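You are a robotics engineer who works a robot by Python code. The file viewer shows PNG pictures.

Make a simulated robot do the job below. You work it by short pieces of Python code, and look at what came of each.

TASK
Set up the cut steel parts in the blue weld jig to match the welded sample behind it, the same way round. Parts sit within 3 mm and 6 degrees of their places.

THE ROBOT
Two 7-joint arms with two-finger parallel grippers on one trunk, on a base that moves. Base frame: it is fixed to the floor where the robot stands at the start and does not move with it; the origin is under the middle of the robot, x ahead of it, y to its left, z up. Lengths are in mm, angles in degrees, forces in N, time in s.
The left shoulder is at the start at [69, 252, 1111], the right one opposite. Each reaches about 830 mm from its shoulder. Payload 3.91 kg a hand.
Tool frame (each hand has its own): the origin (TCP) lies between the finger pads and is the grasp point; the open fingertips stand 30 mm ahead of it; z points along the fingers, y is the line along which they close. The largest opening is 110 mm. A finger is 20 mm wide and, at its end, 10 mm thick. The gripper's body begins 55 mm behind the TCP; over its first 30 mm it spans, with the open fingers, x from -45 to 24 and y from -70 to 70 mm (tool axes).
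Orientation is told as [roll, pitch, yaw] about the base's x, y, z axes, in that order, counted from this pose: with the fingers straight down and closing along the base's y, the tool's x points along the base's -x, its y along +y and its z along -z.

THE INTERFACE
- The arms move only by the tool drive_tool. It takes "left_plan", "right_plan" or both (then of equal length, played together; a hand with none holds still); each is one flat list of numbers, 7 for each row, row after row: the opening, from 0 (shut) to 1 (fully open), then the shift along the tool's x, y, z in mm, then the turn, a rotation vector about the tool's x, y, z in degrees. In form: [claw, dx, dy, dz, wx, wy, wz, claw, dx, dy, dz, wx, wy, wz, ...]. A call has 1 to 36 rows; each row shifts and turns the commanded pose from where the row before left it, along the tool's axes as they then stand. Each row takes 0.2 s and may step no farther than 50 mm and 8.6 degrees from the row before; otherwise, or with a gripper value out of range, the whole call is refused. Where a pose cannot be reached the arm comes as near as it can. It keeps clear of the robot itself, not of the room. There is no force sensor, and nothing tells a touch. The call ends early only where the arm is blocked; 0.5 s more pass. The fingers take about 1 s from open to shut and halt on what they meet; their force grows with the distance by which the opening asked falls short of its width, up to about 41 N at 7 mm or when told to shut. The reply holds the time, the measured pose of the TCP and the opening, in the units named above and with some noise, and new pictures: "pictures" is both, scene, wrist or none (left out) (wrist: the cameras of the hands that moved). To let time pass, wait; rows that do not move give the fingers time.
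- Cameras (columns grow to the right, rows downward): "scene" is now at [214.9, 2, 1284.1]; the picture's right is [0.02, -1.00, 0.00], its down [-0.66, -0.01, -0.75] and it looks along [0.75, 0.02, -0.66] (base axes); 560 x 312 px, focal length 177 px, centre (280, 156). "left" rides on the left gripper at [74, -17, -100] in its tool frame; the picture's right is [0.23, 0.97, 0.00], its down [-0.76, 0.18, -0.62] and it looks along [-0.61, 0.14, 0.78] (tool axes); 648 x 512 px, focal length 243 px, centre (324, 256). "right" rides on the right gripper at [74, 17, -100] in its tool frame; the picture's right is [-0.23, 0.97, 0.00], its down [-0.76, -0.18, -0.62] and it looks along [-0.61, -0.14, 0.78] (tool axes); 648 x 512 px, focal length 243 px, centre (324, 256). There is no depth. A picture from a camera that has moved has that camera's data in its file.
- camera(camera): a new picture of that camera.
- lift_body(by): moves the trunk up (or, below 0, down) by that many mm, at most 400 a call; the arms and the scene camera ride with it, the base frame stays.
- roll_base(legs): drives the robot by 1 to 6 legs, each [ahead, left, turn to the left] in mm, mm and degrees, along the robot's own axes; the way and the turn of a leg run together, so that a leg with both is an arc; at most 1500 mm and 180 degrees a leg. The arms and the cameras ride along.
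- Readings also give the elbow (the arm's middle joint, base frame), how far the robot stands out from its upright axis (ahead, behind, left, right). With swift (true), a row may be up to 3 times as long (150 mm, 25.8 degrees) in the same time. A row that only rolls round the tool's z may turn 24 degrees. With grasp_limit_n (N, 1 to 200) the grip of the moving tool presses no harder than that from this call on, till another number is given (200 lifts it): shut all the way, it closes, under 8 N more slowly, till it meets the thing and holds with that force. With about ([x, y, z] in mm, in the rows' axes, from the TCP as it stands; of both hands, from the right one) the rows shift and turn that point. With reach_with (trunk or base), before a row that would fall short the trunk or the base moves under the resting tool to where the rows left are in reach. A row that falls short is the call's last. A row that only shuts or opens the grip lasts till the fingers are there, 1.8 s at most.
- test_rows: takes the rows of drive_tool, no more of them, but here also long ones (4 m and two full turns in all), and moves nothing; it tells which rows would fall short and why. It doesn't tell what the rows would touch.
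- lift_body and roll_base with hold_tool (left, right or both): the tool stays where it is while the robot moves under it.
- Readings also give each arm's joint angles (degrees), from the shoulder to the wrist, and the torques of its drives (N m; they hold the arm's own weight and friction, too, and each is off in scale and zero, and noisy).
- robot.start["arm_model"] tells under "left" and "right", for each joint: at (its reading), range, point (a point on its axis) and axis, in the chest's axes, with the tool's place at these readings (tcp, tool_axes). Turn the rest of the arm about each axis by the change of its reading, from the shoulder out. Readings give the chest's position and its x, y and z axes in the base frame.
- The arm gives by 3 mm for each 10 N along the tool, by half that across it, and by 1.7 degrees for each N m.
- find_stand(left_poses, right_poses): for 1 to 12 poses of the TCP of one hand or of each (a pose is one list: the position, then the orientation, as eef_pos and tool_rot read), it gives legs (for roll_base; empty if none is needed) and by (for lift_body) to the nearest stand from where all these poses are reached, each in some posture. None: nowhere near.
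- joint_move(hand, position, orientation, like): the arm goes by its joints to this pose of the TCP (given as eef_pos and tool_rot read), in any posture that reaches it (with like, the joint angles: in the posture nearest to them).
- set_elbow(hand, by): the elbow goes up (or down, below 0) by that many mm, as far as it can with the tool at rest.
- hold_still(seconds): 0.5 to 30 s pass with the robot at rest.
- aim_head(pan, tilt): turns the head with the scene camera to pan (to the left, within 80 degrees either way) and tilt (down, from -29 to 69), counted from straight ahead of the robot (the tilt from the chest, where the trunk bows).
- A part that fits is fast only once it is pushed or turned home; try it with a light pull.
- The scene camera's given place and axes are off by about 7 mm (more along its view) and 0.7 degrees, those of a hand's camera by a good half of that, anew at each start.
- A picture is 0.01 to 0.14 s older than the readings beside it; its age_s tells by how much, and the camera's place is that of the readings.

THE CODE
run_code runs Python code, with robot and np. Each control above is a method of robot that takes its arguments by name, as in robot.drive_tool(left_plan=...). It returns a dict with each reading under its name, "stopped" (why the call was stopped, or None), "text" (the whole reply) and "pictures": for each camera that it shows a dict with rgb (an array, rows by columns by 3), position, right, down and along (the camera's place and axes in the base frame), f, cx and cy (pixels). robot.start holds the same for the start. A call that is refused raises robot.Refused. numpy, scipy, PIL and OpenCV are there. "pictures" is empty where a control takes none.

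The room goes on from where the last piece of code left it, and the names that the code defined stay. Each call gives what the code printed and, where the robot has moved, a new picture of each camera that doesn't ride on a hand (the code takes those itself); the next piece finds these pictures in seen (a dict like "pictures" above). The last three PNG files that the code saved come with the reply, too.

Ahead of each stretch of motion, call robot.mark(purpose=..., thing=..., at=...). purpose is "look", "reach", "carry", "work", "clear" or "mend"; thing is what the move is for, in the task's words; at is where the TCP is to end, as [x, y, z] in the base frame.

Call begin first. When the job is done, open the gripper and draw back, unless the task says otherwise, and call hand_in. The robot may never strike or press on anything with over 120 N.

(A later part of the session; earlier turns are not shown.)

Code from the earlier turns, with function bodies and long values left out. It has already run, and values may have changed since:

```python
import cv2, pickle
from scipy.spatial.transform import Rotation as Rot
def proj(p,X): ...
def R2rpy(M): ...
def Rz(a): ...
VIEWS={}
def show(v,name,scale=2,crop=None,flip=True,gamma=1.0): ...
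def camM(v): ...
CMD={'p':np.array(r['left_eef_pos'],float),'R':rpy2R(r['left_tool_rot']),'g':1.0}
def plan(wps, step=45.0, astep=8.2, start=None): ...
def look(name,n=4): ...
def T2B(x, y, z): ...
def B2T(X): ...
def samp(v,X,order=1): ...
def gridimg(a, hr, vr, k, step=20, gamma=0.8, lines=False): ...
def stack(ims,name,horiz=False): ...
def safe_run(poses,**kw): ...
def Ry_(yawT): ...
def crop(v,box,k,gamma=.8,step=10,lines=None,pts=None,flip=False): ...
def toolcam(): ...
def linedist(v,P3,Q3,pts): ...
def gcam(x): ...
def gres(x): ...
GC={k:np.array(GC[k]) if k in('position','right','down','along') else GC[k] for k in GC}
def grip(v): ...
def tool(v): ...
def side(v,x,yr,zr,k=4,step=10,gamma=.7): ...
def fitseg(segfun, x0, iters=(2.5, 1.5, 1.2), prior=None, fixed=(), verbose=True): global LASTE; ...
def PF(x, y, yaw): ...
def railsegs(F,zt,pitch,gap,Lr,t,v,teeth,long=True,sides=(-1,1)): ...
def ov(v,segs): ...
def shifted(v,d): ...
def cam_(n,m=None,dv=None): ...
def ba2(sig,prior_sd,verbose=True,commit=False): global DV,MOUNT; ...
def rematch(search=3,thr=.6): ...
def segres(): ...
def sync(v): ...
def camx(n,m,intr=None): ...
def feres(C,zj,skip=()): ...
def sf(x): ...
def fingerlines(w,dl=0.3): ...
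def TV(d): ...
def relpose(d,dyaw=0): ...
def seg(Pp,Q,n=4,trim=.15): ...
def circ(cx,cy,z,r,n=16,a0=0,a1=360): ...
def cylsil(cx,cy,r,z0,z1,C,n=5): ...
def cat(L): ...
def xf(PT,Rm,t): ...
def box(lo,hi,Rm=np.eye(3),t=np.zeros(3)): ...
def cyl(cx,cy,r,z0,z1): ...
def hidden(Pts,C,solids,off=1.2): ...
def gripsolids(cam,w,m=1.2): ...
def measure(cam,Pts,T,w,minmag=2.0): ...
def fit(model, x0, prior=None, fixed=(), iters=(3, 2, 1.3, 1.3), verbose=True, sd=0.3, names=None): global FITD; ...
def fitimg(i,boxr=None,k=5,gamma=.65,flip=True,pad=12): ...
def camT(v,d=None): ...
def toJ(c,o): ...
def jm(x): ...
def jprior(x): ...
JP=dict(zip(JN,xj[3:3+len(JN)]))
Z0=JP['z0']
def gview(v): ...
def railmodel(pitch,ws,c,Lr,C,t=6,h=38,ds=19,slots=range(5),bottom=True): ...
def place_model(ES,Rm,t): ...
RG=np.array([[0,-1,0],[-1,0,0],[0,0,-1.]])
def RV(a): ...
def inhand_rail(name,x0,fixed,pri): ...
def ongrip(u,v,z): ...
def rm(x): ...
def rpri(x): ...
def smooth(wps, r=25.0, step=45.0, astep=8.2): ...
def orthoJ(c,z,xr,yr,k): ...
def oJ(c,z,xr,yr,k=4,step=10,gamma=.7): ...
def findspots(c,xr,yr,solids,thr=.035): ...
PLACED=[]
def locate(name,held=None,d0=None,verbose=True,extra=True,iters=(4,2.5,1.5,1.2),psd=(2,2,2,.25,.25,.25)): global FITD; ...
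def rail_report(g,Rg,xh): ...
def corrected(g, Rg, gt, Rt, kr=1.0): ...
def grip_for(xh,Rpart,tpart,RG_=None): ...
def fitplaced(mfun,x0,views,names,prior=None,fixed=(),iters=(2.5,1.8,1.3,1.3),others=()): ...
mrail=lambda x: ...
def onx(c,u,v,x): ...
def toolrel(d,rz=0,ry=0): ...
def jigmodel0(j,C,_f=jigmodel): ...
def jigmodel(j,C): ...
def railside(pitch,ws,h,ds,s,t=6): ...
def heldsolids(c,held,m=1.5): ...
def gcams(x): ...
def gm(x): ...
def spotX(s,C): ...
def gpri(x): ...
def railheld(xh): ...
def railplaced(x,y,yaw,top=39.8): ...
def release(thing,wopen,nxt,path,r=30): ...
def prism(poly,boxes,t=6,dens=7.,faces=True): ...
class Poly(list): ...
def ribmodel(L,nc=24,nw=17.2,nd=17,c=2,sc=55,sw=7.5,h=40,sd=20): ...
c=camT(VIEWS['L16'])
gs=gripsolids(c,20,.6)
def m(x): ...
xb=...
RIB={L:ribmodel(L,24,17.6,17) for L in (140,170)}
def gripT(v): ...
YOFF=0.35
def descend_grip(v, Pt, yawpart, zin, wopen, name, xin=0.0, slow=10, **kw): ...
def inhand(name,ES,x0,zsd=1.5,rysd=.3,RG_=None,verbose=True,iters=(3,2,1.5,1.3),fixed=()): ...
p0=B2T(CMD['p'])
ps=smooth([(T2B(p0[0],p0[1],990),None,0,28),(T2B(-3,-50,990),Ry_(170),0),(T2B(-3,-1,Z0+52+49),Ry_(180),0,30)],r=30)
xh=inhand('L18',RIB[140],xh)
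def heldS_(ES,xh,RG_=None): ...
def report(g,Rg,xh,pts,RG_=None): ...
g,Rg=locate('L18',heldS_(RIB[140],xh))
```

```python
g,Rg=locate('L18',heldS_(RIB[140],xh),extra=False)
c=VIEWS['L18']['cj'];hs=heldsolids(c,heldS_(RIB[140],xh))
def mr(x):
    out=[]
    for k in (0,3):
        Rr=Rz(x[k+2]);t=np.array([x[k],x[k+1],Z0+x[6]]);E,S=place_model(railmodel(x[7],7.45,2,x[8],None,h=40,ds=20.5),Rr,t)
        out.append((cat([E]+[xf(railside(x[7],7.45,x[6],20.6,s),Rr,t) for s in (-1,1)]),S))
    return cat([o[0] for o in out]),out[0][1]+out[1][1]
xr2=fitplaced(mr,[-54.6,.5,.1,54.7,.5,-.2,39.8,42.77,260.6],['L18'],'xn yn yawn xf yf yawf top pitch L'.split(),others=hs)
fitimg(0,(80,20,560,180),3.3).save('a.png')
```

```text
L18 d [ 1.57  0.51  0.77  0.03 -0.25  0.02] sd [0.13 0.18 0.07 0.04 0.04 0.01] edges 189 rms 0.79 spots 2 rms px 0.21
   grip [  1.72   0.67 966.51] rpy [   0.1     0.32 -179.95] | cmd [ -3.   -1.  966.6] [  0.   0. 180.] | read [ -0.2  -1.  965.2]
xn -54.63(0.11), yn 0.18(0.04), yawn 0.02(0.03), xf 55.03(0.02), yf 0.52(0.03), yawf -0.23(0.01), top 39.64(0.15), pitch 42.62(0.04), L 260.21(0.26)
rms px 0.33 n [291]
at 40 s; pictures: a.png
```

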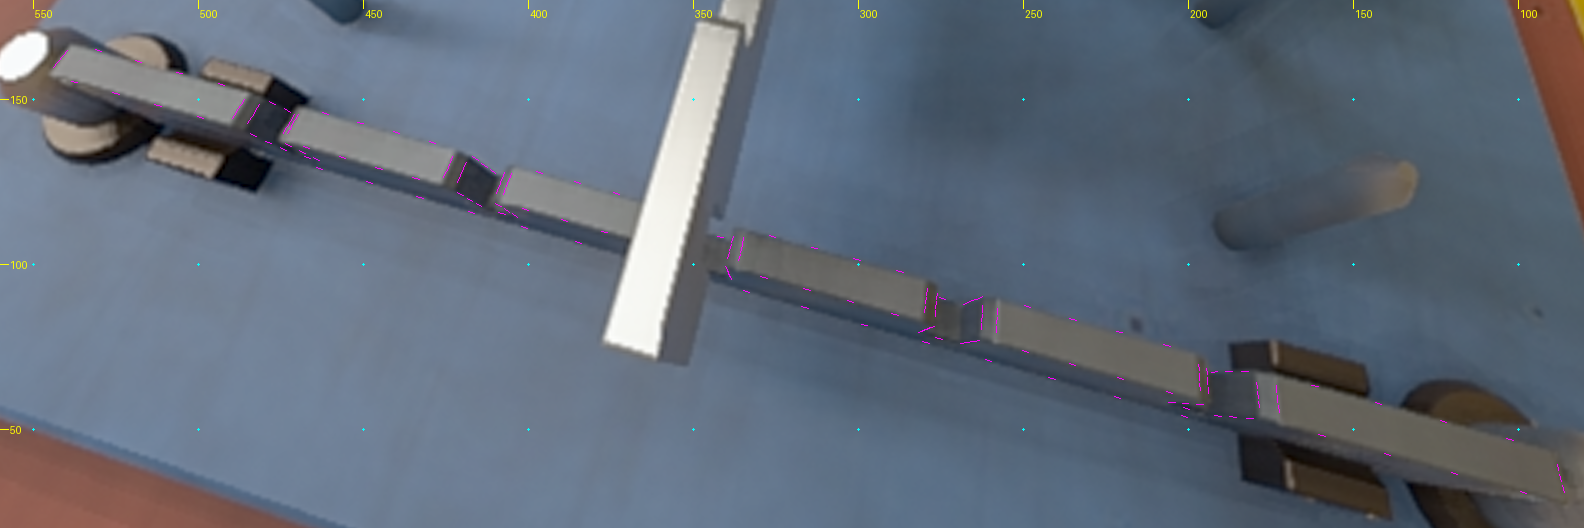

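```python
PITCH=42.62
PLACED[:]=[dict(name='railN',**railplaced(-54.63,.25,.04)),dict(name='railF',**railplaced(55.0,.52,-.22))]
def insert(g,Rg,xh,Rpart,tpart,first=10,step=8,kr=.6,RG_=None,**kw):
    gt,Rt=grip_for(xh,Rpart,tpart,RG_)
    # turn only partly, but keep the part's own point on target
    rv=Rot.from_matrix(Rt@Rg.T).as_rotvec();Rt2=Rot.from_rotvec(rv*kr).as_matrix()@Rg;gt=np.array(tpart)-Rt2@xh[:3]
    p,Rr=corrected(g,Rg,gt,Rt2);print('move',np.round(gt-g,2),'turn',np.round(np.degrees(rv*kr),2))
    pm=p.copy();pm[2]=CMD['p'][2]-first
    return safe_run(plan([(pm,Rr,None,12),(p,Rr,None,step)]),**kw)
insert(g,Rg,xh,Rz(90.15),[0.2,0.38,Z0+39.7],step=8.5);v=look('L19',6)
xh=inhand('L19',RIB[140],xh)
g,Rg=locate('L19',heldS_(RIB[140],xh));report(g,Rg,xh,[(0,-55,-40),(0,55,-40),(0,0,0)])
show(v,'a.png',3,(120,0,520,310),gamma=.75)
```

```text
move [ -1.27   0.25 -51.2 ] turn [-0.11  0.52  0.07]
t 41.4 pos [545.9 246.  916. ] err [1.912 0.695 0.59 ] roterr [-0.148 -0.256 -0.308] w 5.4 stopped None
   q [128.4, 102.3, -98.6, 111.7, -91.1, 91.5, 24.8] tq [3.71, -3.28, 9.39, -0.36, -0.11, 0.13, -0.09] elbow [242.2, 295.6, 1099.3]
x -0.23(0.04), y 0.50(0.08), z 10.02(0.14), rx 0.27(0.12), ry 0.63(0.10), rz 0.04(0.10)
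rms px 0.32 n [55]
L19 d [-0.79  2.31 -0.56 -0.37 -0.59  0.47] sd [0.11 0.08 0.07 0.03 0.05 0.01] edges 185 rms 1.19 spots 0 rms px None
   grip [ -1.08   0.25 915.18] rpy [   0.68    0.16 -179.39] | cmd [ -4.27  -0.75 915.41] [   0.11   -0.52 -179.94] | read [ -2.3  -0.4 916. ]
  part point (0, -55, -40) [54.27 -0.1   0.32]
  part point (0, 55, -40) [-55.72  -1.21  -1.2 ]
  part point (0, 0, 0) [-1.28 -0.37 39.56]
at 41 s; pictures: scene, a.png
```

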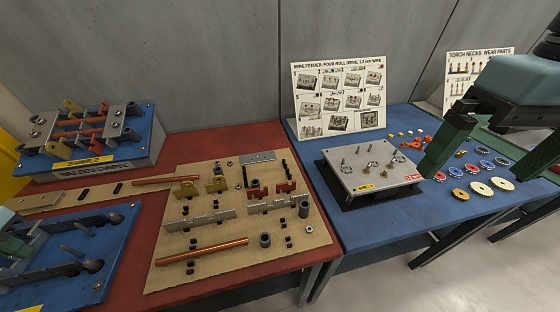

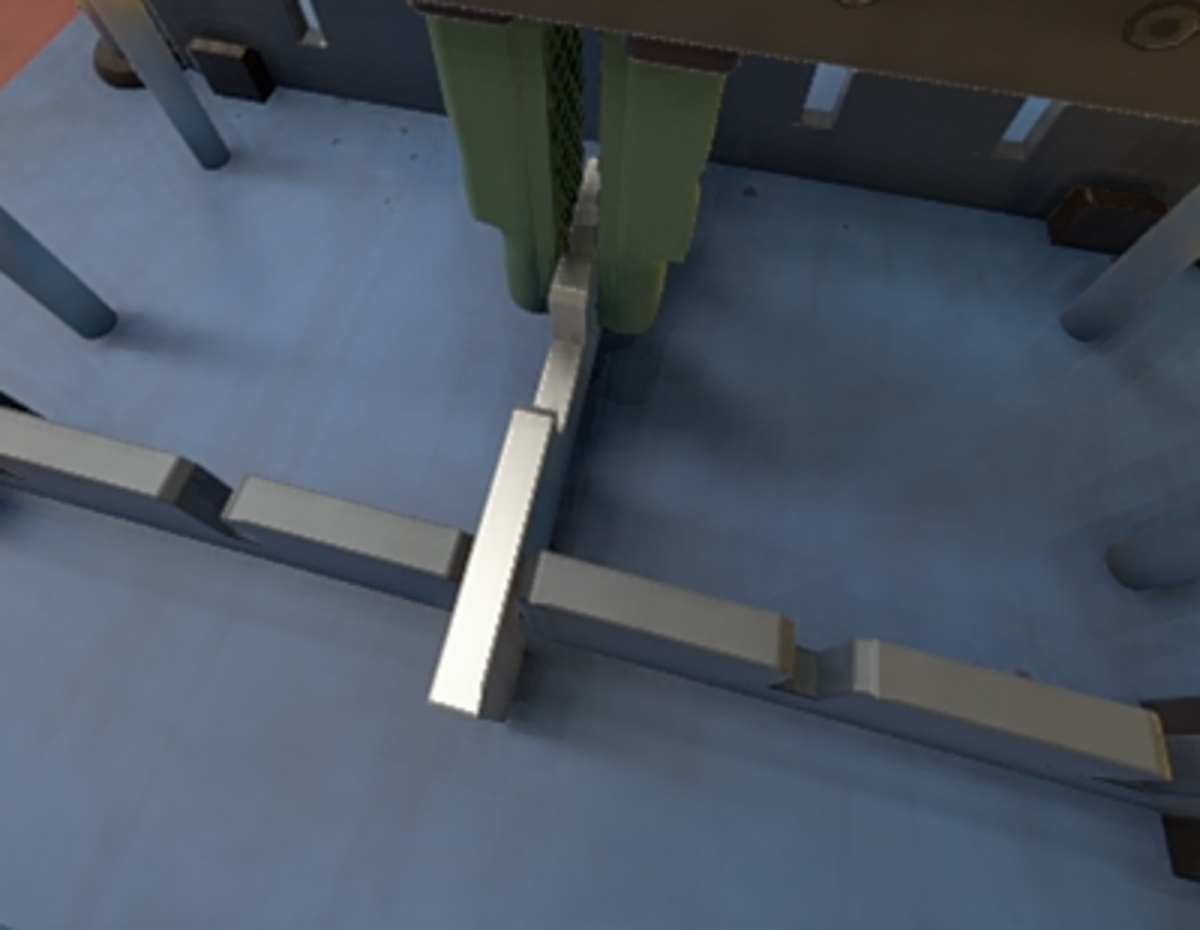

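```python
def gradimg(v,sig):
    a=cv2.GaussianBlur(np.asarray(v['rgb'],np.float32),(0,0),sig)
    return cv2.Sobel(a,cv2.CV_32F,1,0,ksize=1)/2,cv2.Sobel(a,cv2.CV_32F,0,1,ksize=1)/2
def escore(c,G,Pp,T):
    uv=proj(c,Pp);t=proj(c,Pp+T*.5)-uv;t/=np.linalg.norm(t,axis=1)[:,None]+1e-9
    mx,my=(uv[:,0:1]-.5).astype(np.float32),(uv[:,1:2]-.5).astype(np.float32)
    gx=cv2.remap(G[0],mx,my,cv2.INTER_LINEAR)[:,0];gy=cv2.remap(G[1],mx,my,cv2.INTER_LINEAR)[:,0]
    return float(np.mean(np.sqrt(np.linalg.norm(-gx*t[:,1:2]+gy*t[:,0:1],axis=1))))
locate1=locate
def locate(name,held=None,extra=True,dm=(.8,0,.3,0,0,0),ntry=3,verbose=True):
    v=VIEWS[name];base=camT(v);dm=np.array(dm,float);c=shifted(base,dm)
    E,S=jigmodel(JP,c['position']);S=S+gripsolids(c,v['w'])
    for pl in PLACED:
        S=S+pl['S']
        if extra and pl.get('E') is not None: E=cat([E,pl['E']])
    if held is not None: S=S+heldsolids(c,held)
    uv=proj(c,E[0]);ok=~hidden(E[0],c['position'],S)&(uv[:,0]>8)&(uv[:,0]<640)&(uv[:,1]>8)&(uv[:,1]<500)&((E[0]-c['position'])@c['along']>20);Pp,T=E[0][ok],E[1][ok]
    G1,G0=gradimg(v,1.0),gradimg(v,.6);cand=[]
    for dx in np.arange(-3,3.1,.6):
        for dy in np.arange(-3,3.1,.6):
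            for dz in (-1.5,0,1.5):
                d=dm+[dx,dy,dz,0,0,0];cand.append((escore(shifted(base,d),G1,Pp,T),d))
    cand.sort(key=lambda a:-a[0]);starts=[]
    for s,d in cand:
        if all(np.linalg.norm(d-e)>1.4 for e in starts): starts.append(d)
        if len(starts)==ntry: break
    best=[]
    for d in starts:
        locate1(name,held,d0=d,verbose=False,extra=extra,iters=(2.5,1.8,1.3));best.append((escore(v['cj'],G0,Pp,T),v['d'].copy()))
    best.sort(key=lambda a:-a[0])
    if verbose: print('scores',[round(b[0],2) for b in best])
    return locate1(name,held,d0=best[0][1],verbose=verbose,extra=extra,iters=(1.3,1.2))
g,Rg=locate('L19',heldS_(RIB[140],xh));report(g,Rg,xh,[(0,-55,-40),(0,55,-40),(0,0,0)])
fitimg(0,(60,0,600,310),2.8).save('a.png')
```

```text
scores [4.52, 4.51, 4.51]
L19 d [ 1.94  1.72 -0.07 -0.12 -0.13 -0.12] sd [0.07 0.07 0.05 0.02 0.03 0.01] edges 307 rms 0.89 spots 1 rms px 0.04
   grip [  0.71   0.8  916.15] rpy [   0.43   -0.3  -179.98] | cmd [ -4.27  -0.75 915.41] [   0.11   -0.52 -179.94] | read [ -2.3  -0.4 916. ]
  part point (0, -55, -40) [55.65  0.09  0.84]
  part point (0, 55, -40) [-54.34   0.13   0.21]
  part point (0, 0, 0) [ 0.42  0.22 40.53]
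at 41 s; pictures: a.png
```

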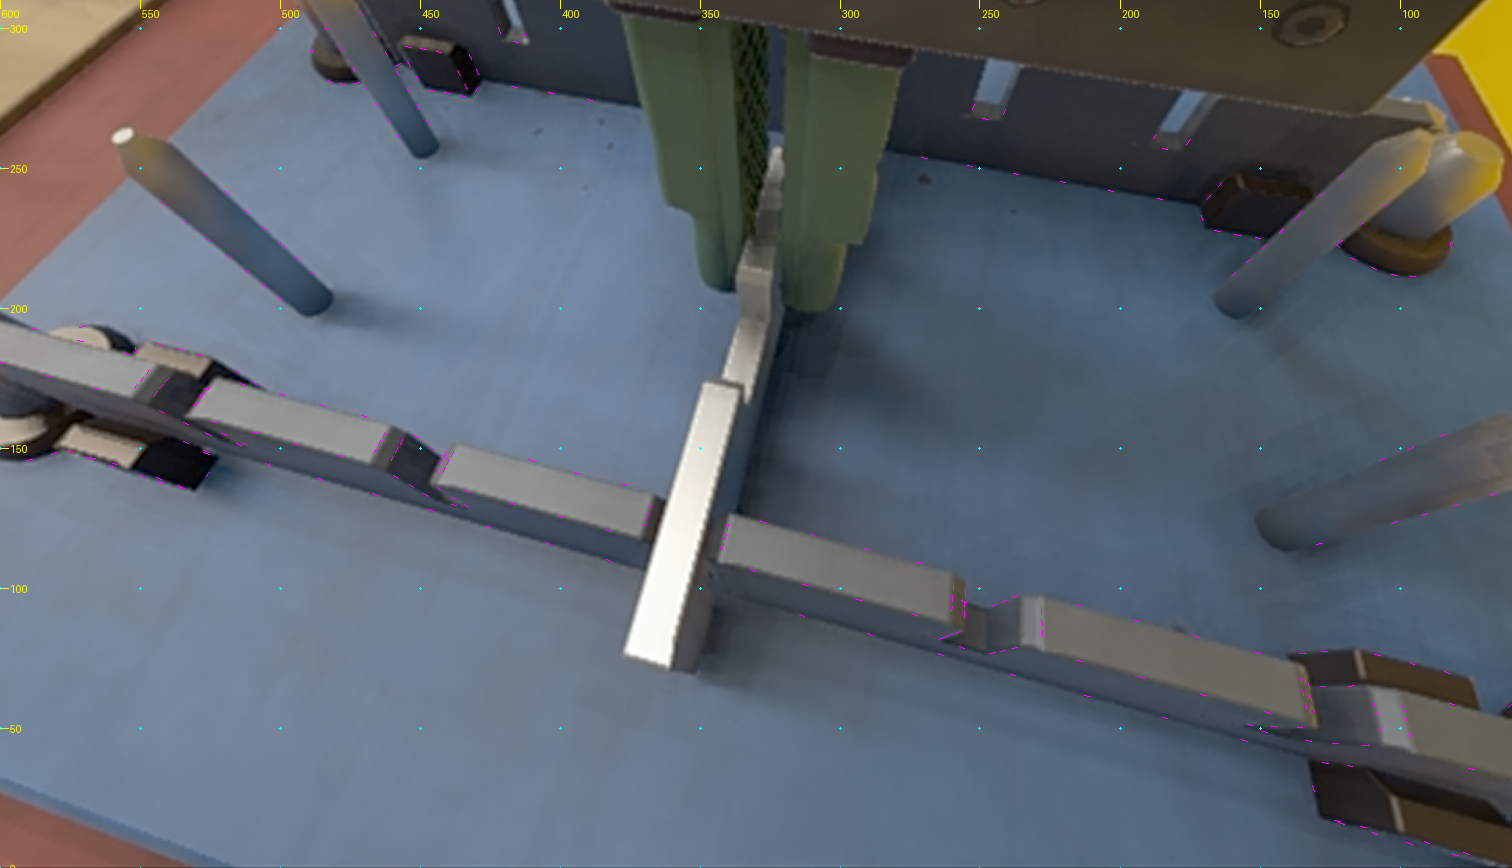

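```python
def addplaced(name,ES,Rr,t,sd=.55):
    E,S=place_model(ES,Rr,np.array(t,float));PLACED[:]=[p for p in PLACED if p['name']!=name]+[dict(name=name,E=E,S=S,sd=sd)]
addplaced('ribM',RIB[140],Rz(90),[.4,.25,Z0+39.8])
p0=B2T(CMD['p'])
release('short rib',18,'long rib',[(T2B(p0[0],p0[1],985),None,20,30),(T2B(-8,-310,985),Ry_(95),20),(T2B(-8,-359.7,942),Ry_(90.3),20,30)])
v=look('L20',6)
def fitboard(v,ES,x0,zsd=1.5,others=(),iters=(3,2,1.3,1.2),search=True):
    c=camT(v);gs=gripsolids(c,v['w'],.6)+list(others);x0=np.array(x0,float)
    def m(x):
        E,S=place_model(ES,Rz(x[3])@RV([x[4],0,0]),x[:3]);return [(c,E,S+gs)]
    if search:
        _,E,S=m(np.r_[x0,0])[0];uv=proj(c,E[0]);ok=~hidden(E[0],c['position'],S)&(uv[:,1]>8);G=gradimg(v,.9)
        cand=[(escore(c,G,E[0][ok]+[dx,dy,dz],E[1][ok]),(dx,dy,dz)) for dx in np.arange(-4,4.1,.5) for dy in np.arange(-4,4.1,.5) for dz in (-2,-1,0,1,2)]
        s,d=max(cand);x0[:3]+=d;print('search',d,round(s,2));iters=(2,1.5,1.2)
    return fit(m,np.r_[x0,0],lambda x:np.array([(x[2]-x0[2])/zsd,x[4]/.12]),names=['x','y','z','yaw','tilt'],iters=iters)
xb=fitboard(v,RIB[170],[-4.6,-359.3,895.5,.2]);fitimg(0,(270,0,420,300),3.5).save('a.png')
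```

```text
t 45.5 pos [ 606.6 -108.1  942.8] err [0.596 0.164 0.8  ] roterr [-0.196 -0.037 -0.145] w 19.3 stopped None
   q [127.0, 51.6, -95.3, 122.8, -85.2, 88.0, -3.6] tq [14.29, -0.84, 7.78, -0.52, -0.01, 0.13, 0.02] elbow [501.0, 181.2, 1143.8]
search (np.float64(-1.0), np.float64(0.0), -1) 4.29
x -5.50(0.04), y -359.23(0.04), z 894.57(0.11), yaw 0.00(0.04), tilt 0.14(0.09)
rms px 0.33 n [86]
at 46 s; pictures: scene, a.png
```

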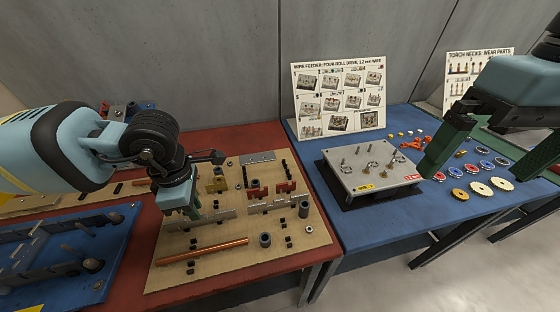

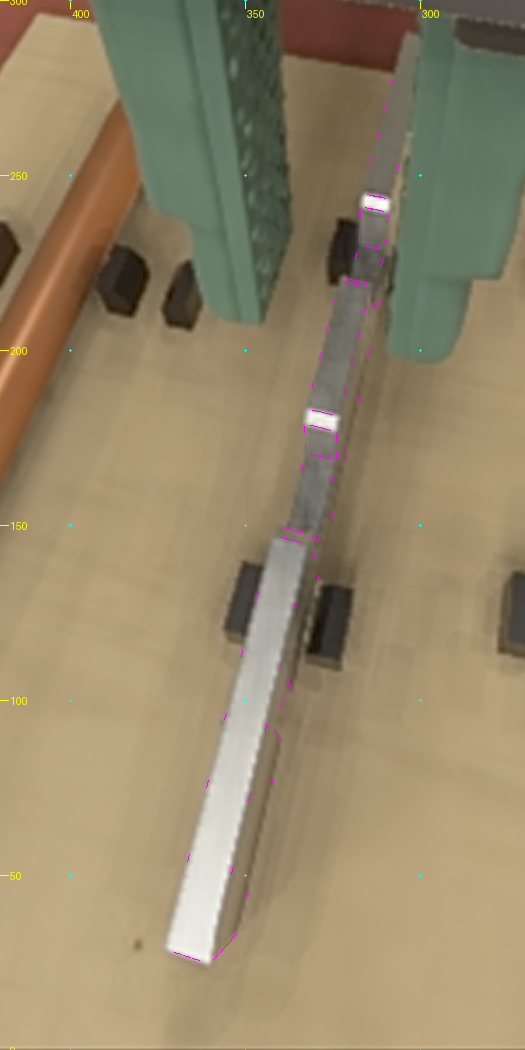

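```python
v=descend_grip(VIEWS['L20'],xb[:3],90+xb[3],10,16,'L21',slow=12)
assert 4.8<v['w']<6.5
xh=inhand('L21',RIB[170],[0,.35,10,0,0,0])
p0=B2T(CMD['p'])
robot.mark(purpose='carry',thing='long rib',at=list(map(float,T2B(0,85.5,Z0+50))))
safe_run(smooth([(T2B(p0[0],p0[1],990),None,0,28),(T2B(-4,35,990),Ry_(175),0),(T2B(-4.5,84,Z0+52+50),Ry_(180),0,30)],r=30));v=look('L22',6)
xh=inhand('L22',RIB[170],xh)
g,Rg=locate('L22',heldS_(RIB[170],xh));report(g,Rg,xh,[(0,-55,-40),(0,55,-40),(0,0,0)])
fitimg(0,(60,0,600,310),2.6).save('a.png')
```

```text
part in grip [ 0.54 -0.64 48.69] move [  0.97  -0.56 -38.69] dyaw -0.1
t 47.0 pos [ 607.7 -109.6  904.7] err [ 0.643 -0.96   1.39 ] roterr [-0.197 -0.037 -0.048] w 5.6 stopped None
   q [122.6, 51.2, -97.4, 122.7, -90.5, 84.9, -3.2] tq [14.22, -1.04, 7.65, -0.74, -0.08, 0.16, 0.07] elbow [506.8, 177.7, 1120.8]
x -0.33(0.05), y 0.29(0.08), z 9.14(0.16), rx 0.53(0.12), ry -0.25(0.20), rz 0.27(0.08)
rms px 0.37 n [44]
t 50.7 pos [532.  328.6 967.1] err [ 3.752  0.016 -0.505] roterr [ 0.135 -0.178 -0.044] w 5.6 stopped None
   q [132.7, 104.6, -91.7, 98.9, -91.6, 101.6, 9.6] tq [3.75, -4.92, 9.81, -0.21, -0.22, 0.24, 0.02] elbow [230.8, 295.5, 1095.7]
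x -1.33(0.04), y 0.57(0.08), z 11.45(0.13), rx 0.20(0.12), ry 0.44(0.14), rz -0.06(0.07)
rms px 0.33 n [51]
scores [5.39, 5.39, 5.39]
L22 d [ 2.38  1.37 -0.07 -0.01 -0.21  0.02] sd [0.11 0.09 0.09 0.03 0.03 0.01] edges 534 rms 0.79 spots 5 rms px 0.1
   grip [  0.75  85.24 967.65] rpy [   0.11    0.25 -179.86] | cmd [ -4.5  84.  967.6] [  0.   0. 180.] | read [ -0.8  83.3 967.1]
  part point (0, -55, -40) [54.95 84.9  51.26]
  part point (0, 55, -40) [-55.05  84.52  49.93]
  part point (0, 0, 0) [-0.53 84.64 90.59]
at 51 s; pictures: scene, a.png
```

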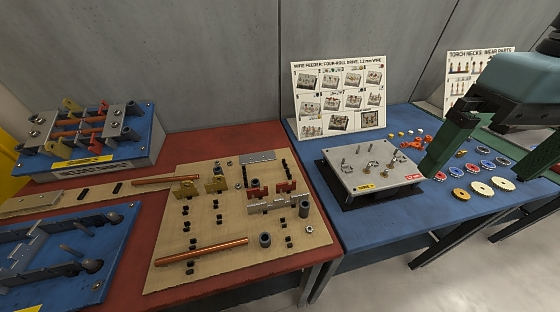

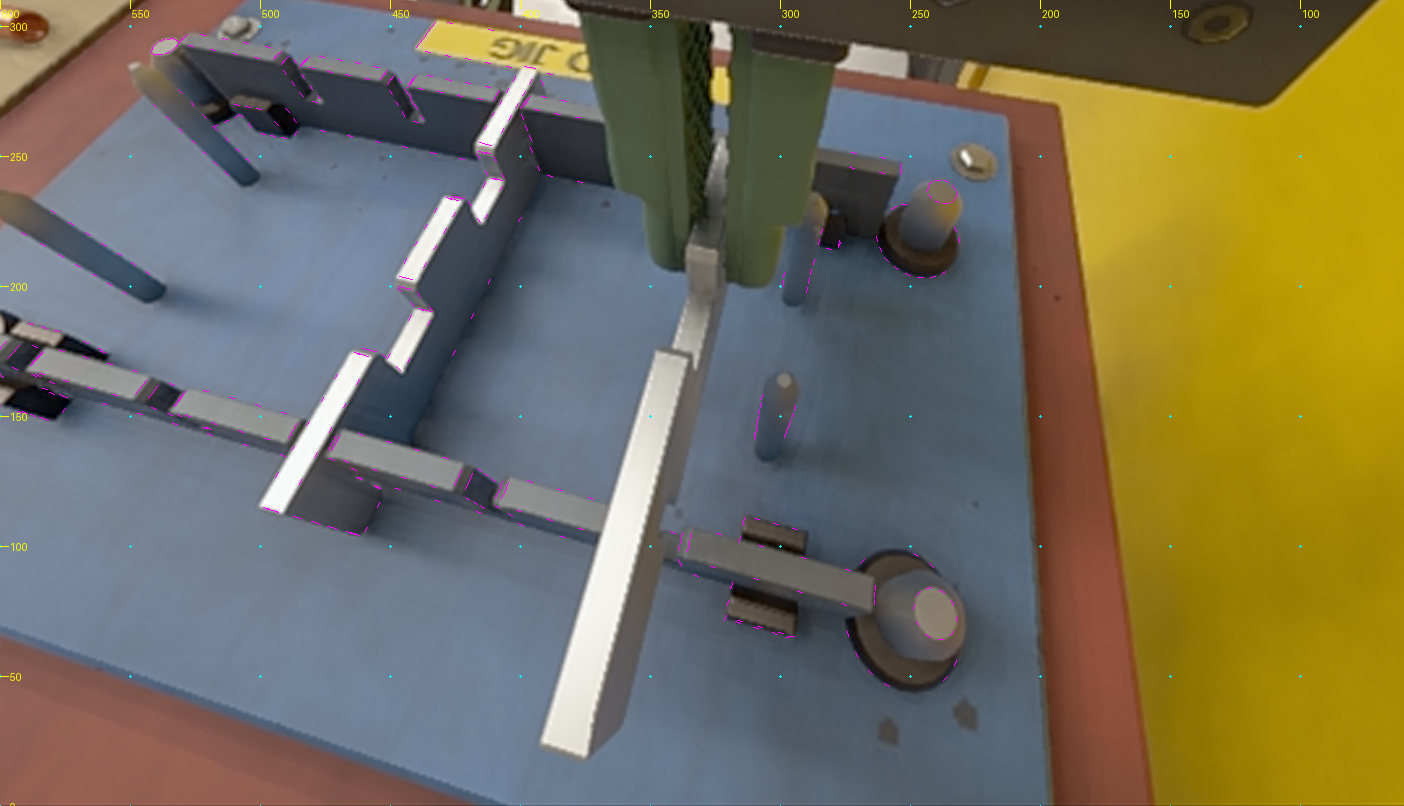

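```python
ims=[]
for n,x in (('L21',[-1.3,.5,11.4,.2,.4,0]),('L22',xh)):
    x_=inhand(n,RIB[170],x);ims+=[fitimg(0,(310,5,400,235),4.2),crop(VIEWS[n],(310,5,400,235),4.2,.65,50,flip=True)]
stack(ims,'a.png',True)
```

```text
x -1.03(0.04), y 0.54(0.08), z 10.68(0.13), rx 0.60(0.12), ry -0.00(0.16), rz 0.14(0.07)
rms px 0.31 n [48]
x -1.36(0.04), y 0.56(0.08), z 11.56(0.13), rx 0.18(0.12), ry 0.63(0.14), rz -0.05(0.07)
rms px 0.32 n [51]
at 51 s; pictures: a.png
```

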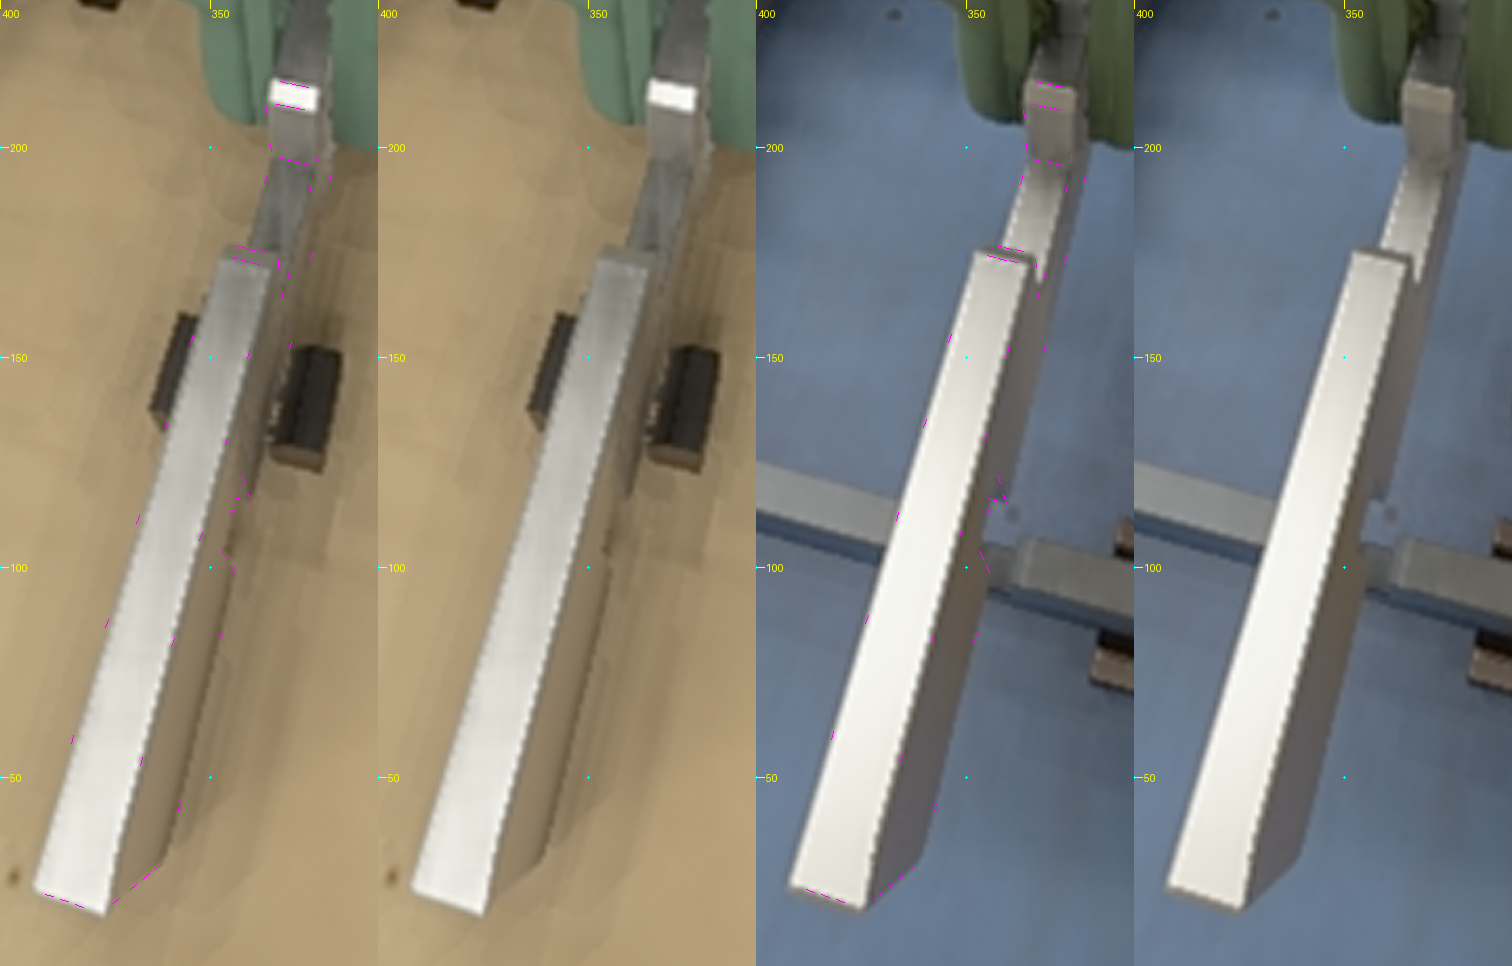

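```python
xh=np.array([-1.15,.55,11.0,.35,.2,0.03])
insert(g,Rg,xh,Rz(90.15),[0.1,85.6,Z0+39.4],step=8.5);v=look('L23',6)
g,Rg=locate('L23',heldS_(RIB[170],xh),dm=(1.8,1.2,0,0,-.2,0));report(g,Rg,xh,[(0,-55,-40),(0,55,-40),(0,0,0)])
x_=inhand('L23',RIB[170],xh)
show(v,'a.png',2.5,(120,0,520,310),gamma=.75)
```

```text
move [  0.51   0.97 -51.65] turn [-0.15  0.27  0.03]
t 52.3 pos [530.8 329.4 916.5] err [ 2.231 -0.227  0.545] roterr [-0.494 -0.368  0.132] w 5.6 stopped None
   q [130.5, 105.7, -98.5, 99.1, -92.1, 92.8, 8.9] tq [2.56, -2.91, 9.48, -0.11, -0.07, 0.51, -0.01] elbow [226.7, 294.0, 1091.5]
scores [5.17, 5.17, 5.1]
L23 d [ 1.8   2.29  0.62 -0.06 -0.11 -0.01] sd [0.09 0.08 0.07 0.03 0.04 0.01] edges 320 rms 0.83 spots 0 rms px None
   grip [  0.47  86.3  917.14] rpy [   0.7     0.08 -179.92] | cmd [ -3.99  84.97 915.95] [   0.15   -0.27 -179.98] | read [ -1.8  84.3 916.5]
  part point (0, -55, -40) [54.53 85.42  0.81]
  part point (0, 55, -40) [-55.47  85.31   0.28]
  part point (0, 0, 0) [-0.67 85.61 40.54]
x -1.34(0.04), y 0.55(0.08), z 11.40(0.13), rx 0.32(0.11), ry 0.38(0.13), rz -0.06(0.07)
rms px 0.31 n [52]
at 52 s; pictures: scene, a.png
```

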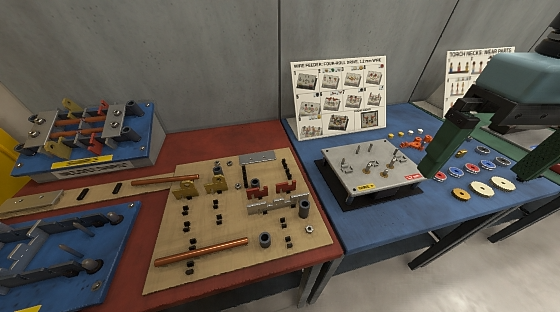

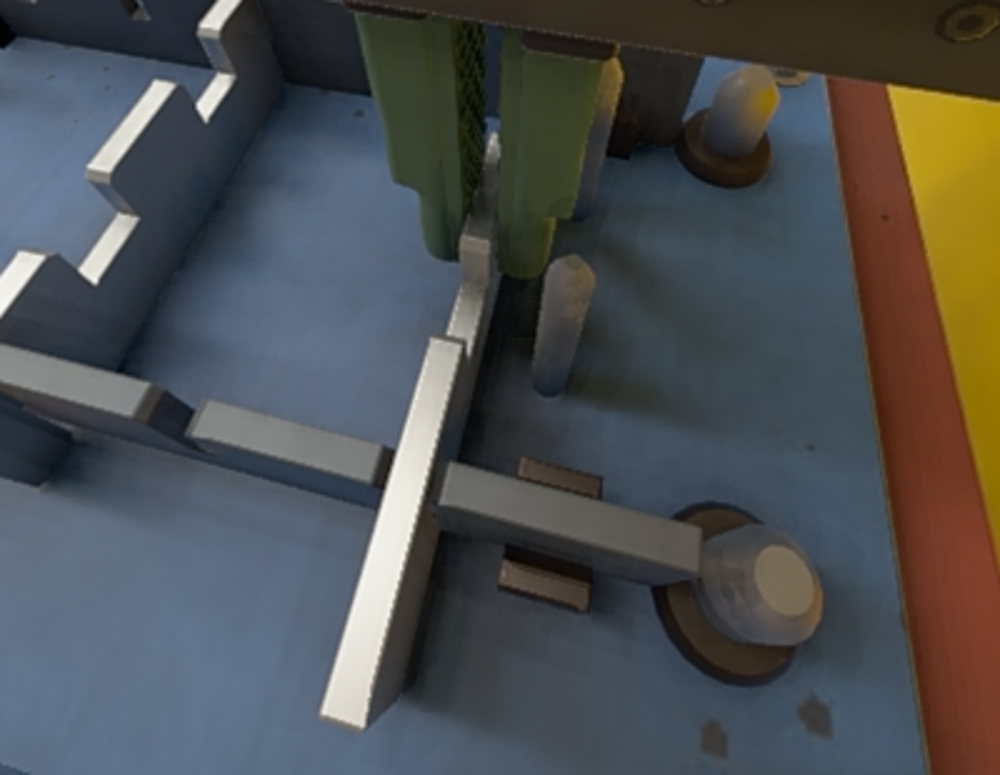

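```python
addplaced('ribL',RIB[170],Rz(90),[-.5,85.5,Z0+39.8])
p0=B2T(CMD['p'])
release('long rib',18,'second long rib',[(T2B(p0[0],p0[1],985),None,20,30),(T2B(-8,-500,985),Ry_(90),20),(T2B(-8,-559.7,942),Ry_(90.2),20,30)])
v=look('L24',6)
xb=fitboard(v,RIB[170],[-5.5,-559,895,0]);fitimg(0,(150,0,520,300),3.2).save('a.png')
```

```text
t 57.1 pos [ 643.1 -304.3  942.9] err [0.496 0.587 0.9  ] roterr [-0.024 -0.412 -0.044] w 19.3 stopped None
   q [125.1, 16.4, -94.0, 96.7, -84.7, 87.0, 5.4] tq [18.72, 0.92, 9.14, -0.79, -0.17, 0.1, 0.04] elbow [588.1, -0.5, 1147.7]
search (np.float64(0.0), np.float64(-0.5), 0) 4.3
x -5.32(0.04), y -559.71(0.04), z 894.81(0.12), yaw -0.06(0.04), tilt 0.01(0.10)
rms px 0.34 n [91]
at 57 s; pictures: scene, a.png
```

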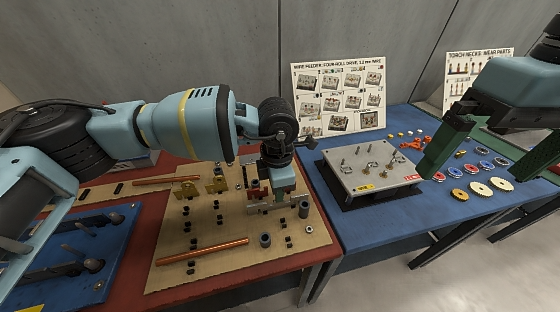

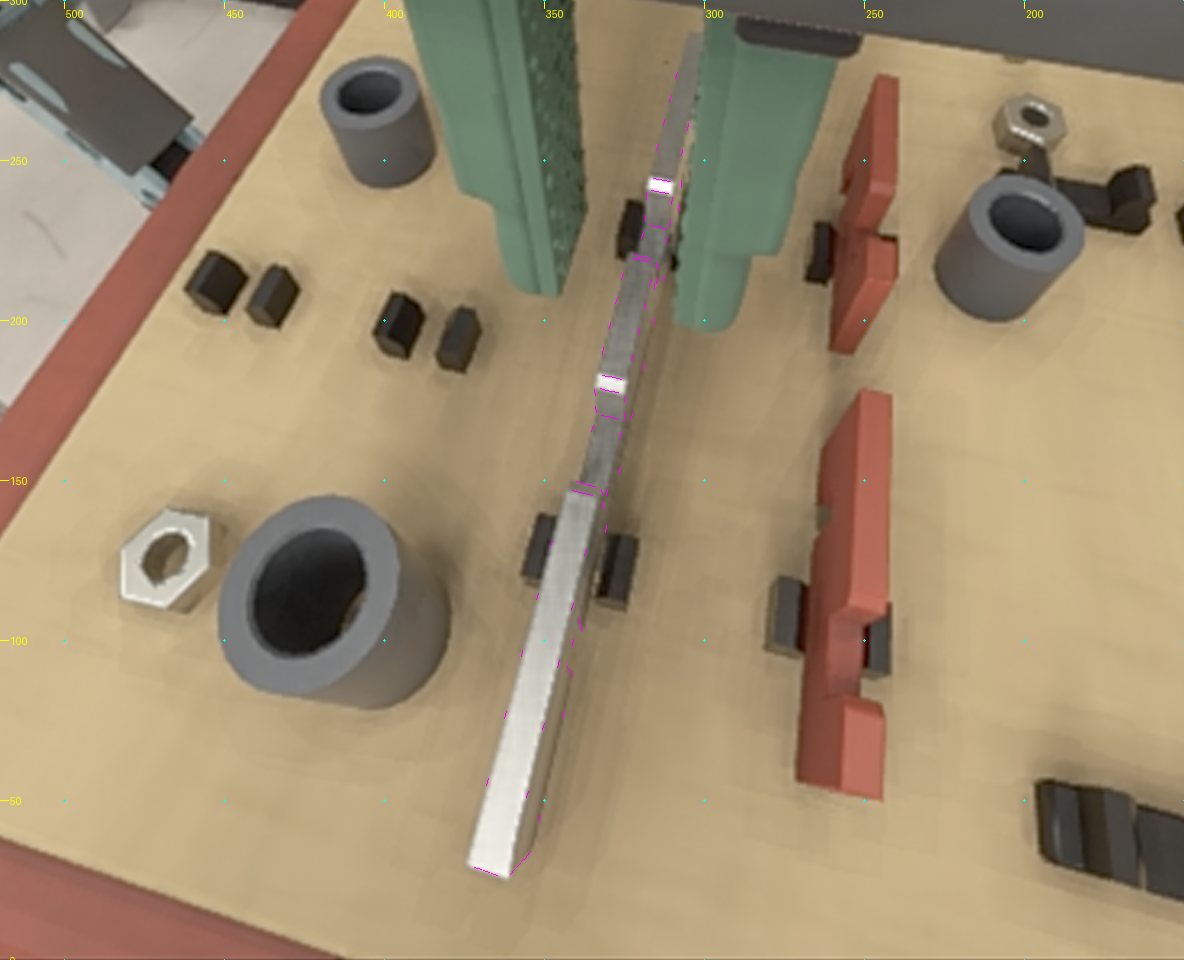

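```python
def inhand2(name,ES,x0,**kw):
    # coarse search in x and z first
    c=gview(VIEWS[name]);gs=gripsolids(c,VIEWS[name]['w'],.3);x0=np.array(x0[:6],float);RG_=kw.get('RG_');RG_=RG if RG_ is None else RG_
    E,S=place_model(ES,RV(x0[3:6])@RG_,x0[:3]);uv=proj(c,E[0]);ok=~hidden(E[0],c['position'],S+gs)&(uv[:,1]>8);G=gradimg(VIEWS[name],.8)
    s,d=max((escore(c,G,E[0][ok]+[dx,0,dz],E[1][ok]),(dx,0,dz)) for dx in np.arange(-2.5,2.6,.25) for dz in np.arange(-2.5,2.6,.5))
    x0[:3]+=d;return inhand(name,ES,x0,iters=(2,1.5,1.3),**kw)
v=descend_grip(VIEWS['L24'],xb[:3],90+xb[3],10,16,'L25',slow=12)
assert 4.8<v['w']<6.5
xa=inhand2('L25',RIB[170],[0,.5,10,.3,0,0])
p0=B2T(CMD['p'])
robot.mark(purpose='carry',thing='second long rib',at=list(map(float,T2B(0,-85,Z0+50))))
safe_run(smooth([(T2B(p0[0],p0[1],992),None,0,28),(T2B(-4.5,-86.2,992),Ry_(180),0),(T2B(-4.5,-86.2,Z0+52+50),Ry_(180),0,20)],r=22));v=look('L26',6)
xh=inhand2('L26',RIB[170],xa);xh=(xh+xa)/2
g,Rg=locate('L26',heldS_(RIB[170],xh),dm=(1.8,1.2,0,0,-.2,0));report(g,Rg,xh,[(0,-55,-40),(0,55,-40),(0,0,0)])
fitimg(0,(60,0,600,310),2.6).save('a.png')
```

```text
part in grip [ 0.45  0.04 49.23] move [  0.56  -0.53 -39.23] dyaw -0.17
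t 58.6 pos [ 642.4 -305.1  904.3] err [-0.851  0.205  1.531] roterr [-0.027 -0.411 -0.475] w 5.6 stopped None
   q [121.6, 16.1, -96.3, 96.7, -88.4, 84.1, 5.4] tq [18.15, 0.05, 8.64, -0.92, 0.06, 0.14, -0.02] elbow [585.2, -4.7, 1123.5]
x -0.65(0.04), y 0.36(0.08), z 10.00(0.13), rx 0.27(0.12), ry -0.21(0.16), rz -0.12(0.07)
rms px 0.34 n [50]
t 62.2 pos [561.7 161.6 966.9] err [ 2.305  0.342 -0.705] roterr [-0.161 -0.233 -0.345] w 5.6 stopped None
   q [130.6, 94.9, -91.8, 121.0, -85.8, 98.4, 41.6] tq [5.6, -2.82, 8.93, -0.77, -0.12, 0.08, 0.1] elbow [285.0, 293.2, 1108.5]
x -0.97(0.04), y 0.60(0.08), z 10.72(0.13), rx 0.24(0.12), ry 0.22(0.14), rz -0.17(0.07)
rms px 0.31 n [51]
scores [4.31, 4.31, 4.25]
L26 d [ 1.42  1.06  1.81  0.08 -0.27  0.03] sd [0.1  0.11 0.08 0.03 0.03 0.01] edges 504 rms 0.82 spots 10 rms px 0.1
   grip [ -0.98 -85.83 967.02] rpy [  0.21   0.29 179.76] | cmd [ -4.5 -86.2 967.6] [  0.   0. 180.] | read [ -2.2 -86.3 966.9]
  part point (0, -55, -40) [ 53.47 -86.41  51.34]
  part point (0, 55, -40) [-56.53 -86.23  50.77]
  part point (0, 0, 0) [ -1.74 -86.35  91.05]
at 62 s; pictures: scene, a.png
```

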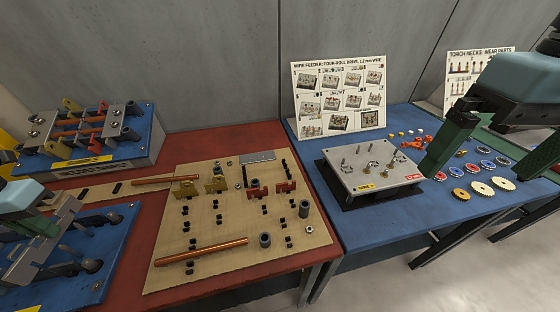

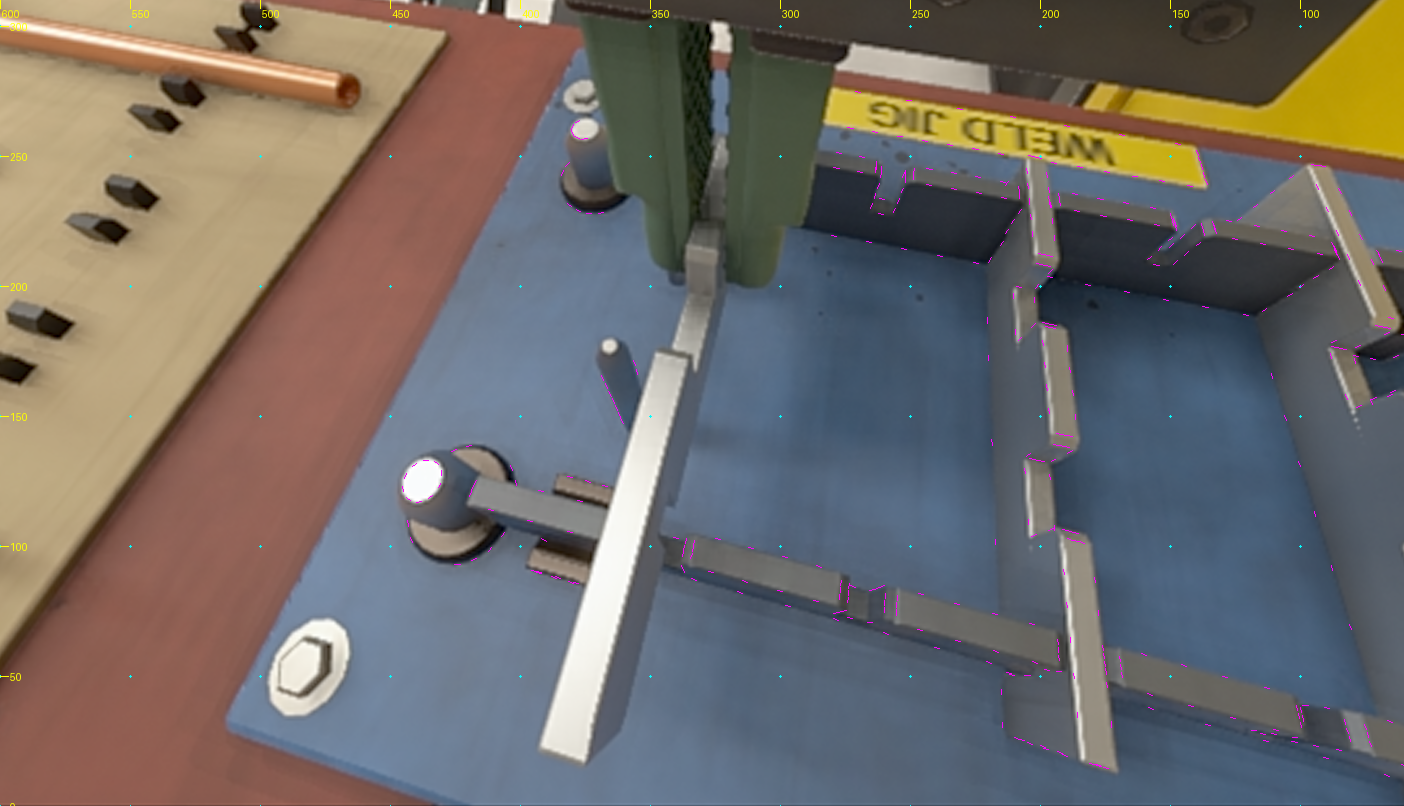

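```python
insert(g,Rg,xh,Rz(90.15),[0.1,-84.9,Z0+39.4],step=8.5);v=look('L27',6)
g,Rg=locate('L27',heldS_(RIB[170],xh),dm=(1.8,1.2,0,0,-.2,0));report(g,Rg,xh,[(0,-55,-40),(0,55,-40),(0,0,0)])
x_=inhand('L27',RIB[170],xh)
show(v,'a.png',2.2,(120,0,520,310),gamma=.75)
c=camT(VIEWS['L24']);stack([side_ for side_ in [gridimg(samp(c,np.stack(np.broadcast_arrays(42.3,(-465-(np.arange(1280)+.5)/7.5)[None,:],(902-(np.arange(380)+.5)/7.5)[:,None]),-1)),(-465,-465-1280/7.5),(902,902-380/7.5),7.5,5,.6),oJ(c,894.8,(30,60),(-465-1280/7.5,-465),7.5,5)]],'b.png')
```

```text
move [  1.87   1.45 -51.66] turn [-0.03  0.18  0.15]
t 63.8 pos [563.9 162.8 916. ] err [ 2.933 -0.23   0.052] roterr [-0.317 -0.342 -0.09 ] w 5.6 stopped None
   q [124.8, 95.4, -95.7, 121.0, -90.3, 90.0, 41.2] tq [6.29, -1.32, 8.94, -0.16, -0.25, 0.06, 0.02] elbow [281.7, 293.8, 1105.7]
scores [4.3, 4.29, 4.25]
L27 d [ 1.2   0.76  0.13  0.08 -0.34 -0.15] sd [0.1  0.09 0.05 0.03 0.04 0.02] edges 264 rms 0.87 spots 1 rms px 0.22
   grip [  1.07 -84.02 916.57] rpy [   0.22    0.36 -179.83] | cmd [ -2.63 -84.75 915.95] [   0.03   -0.18 -179.85] | read [  0.2 -85.5 916. ]
  part point (0, -55, -40) [ 55.58 -84.21   0.95]
  part point (0, 55, -40) [-54.41 -84.82   0.25]
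  part point (0, 0, 0) [  0.33 -84.54  40.6 ]
x -0.98(0.04), y 0.52(0.08), z 10.84(0.13), rx 0.13(0.12), ry 0.39(0.14), rz -0.07(0.07)
rms px 0.31 n [51]
at 64 s; pictures: scene, a.png, b.png
```

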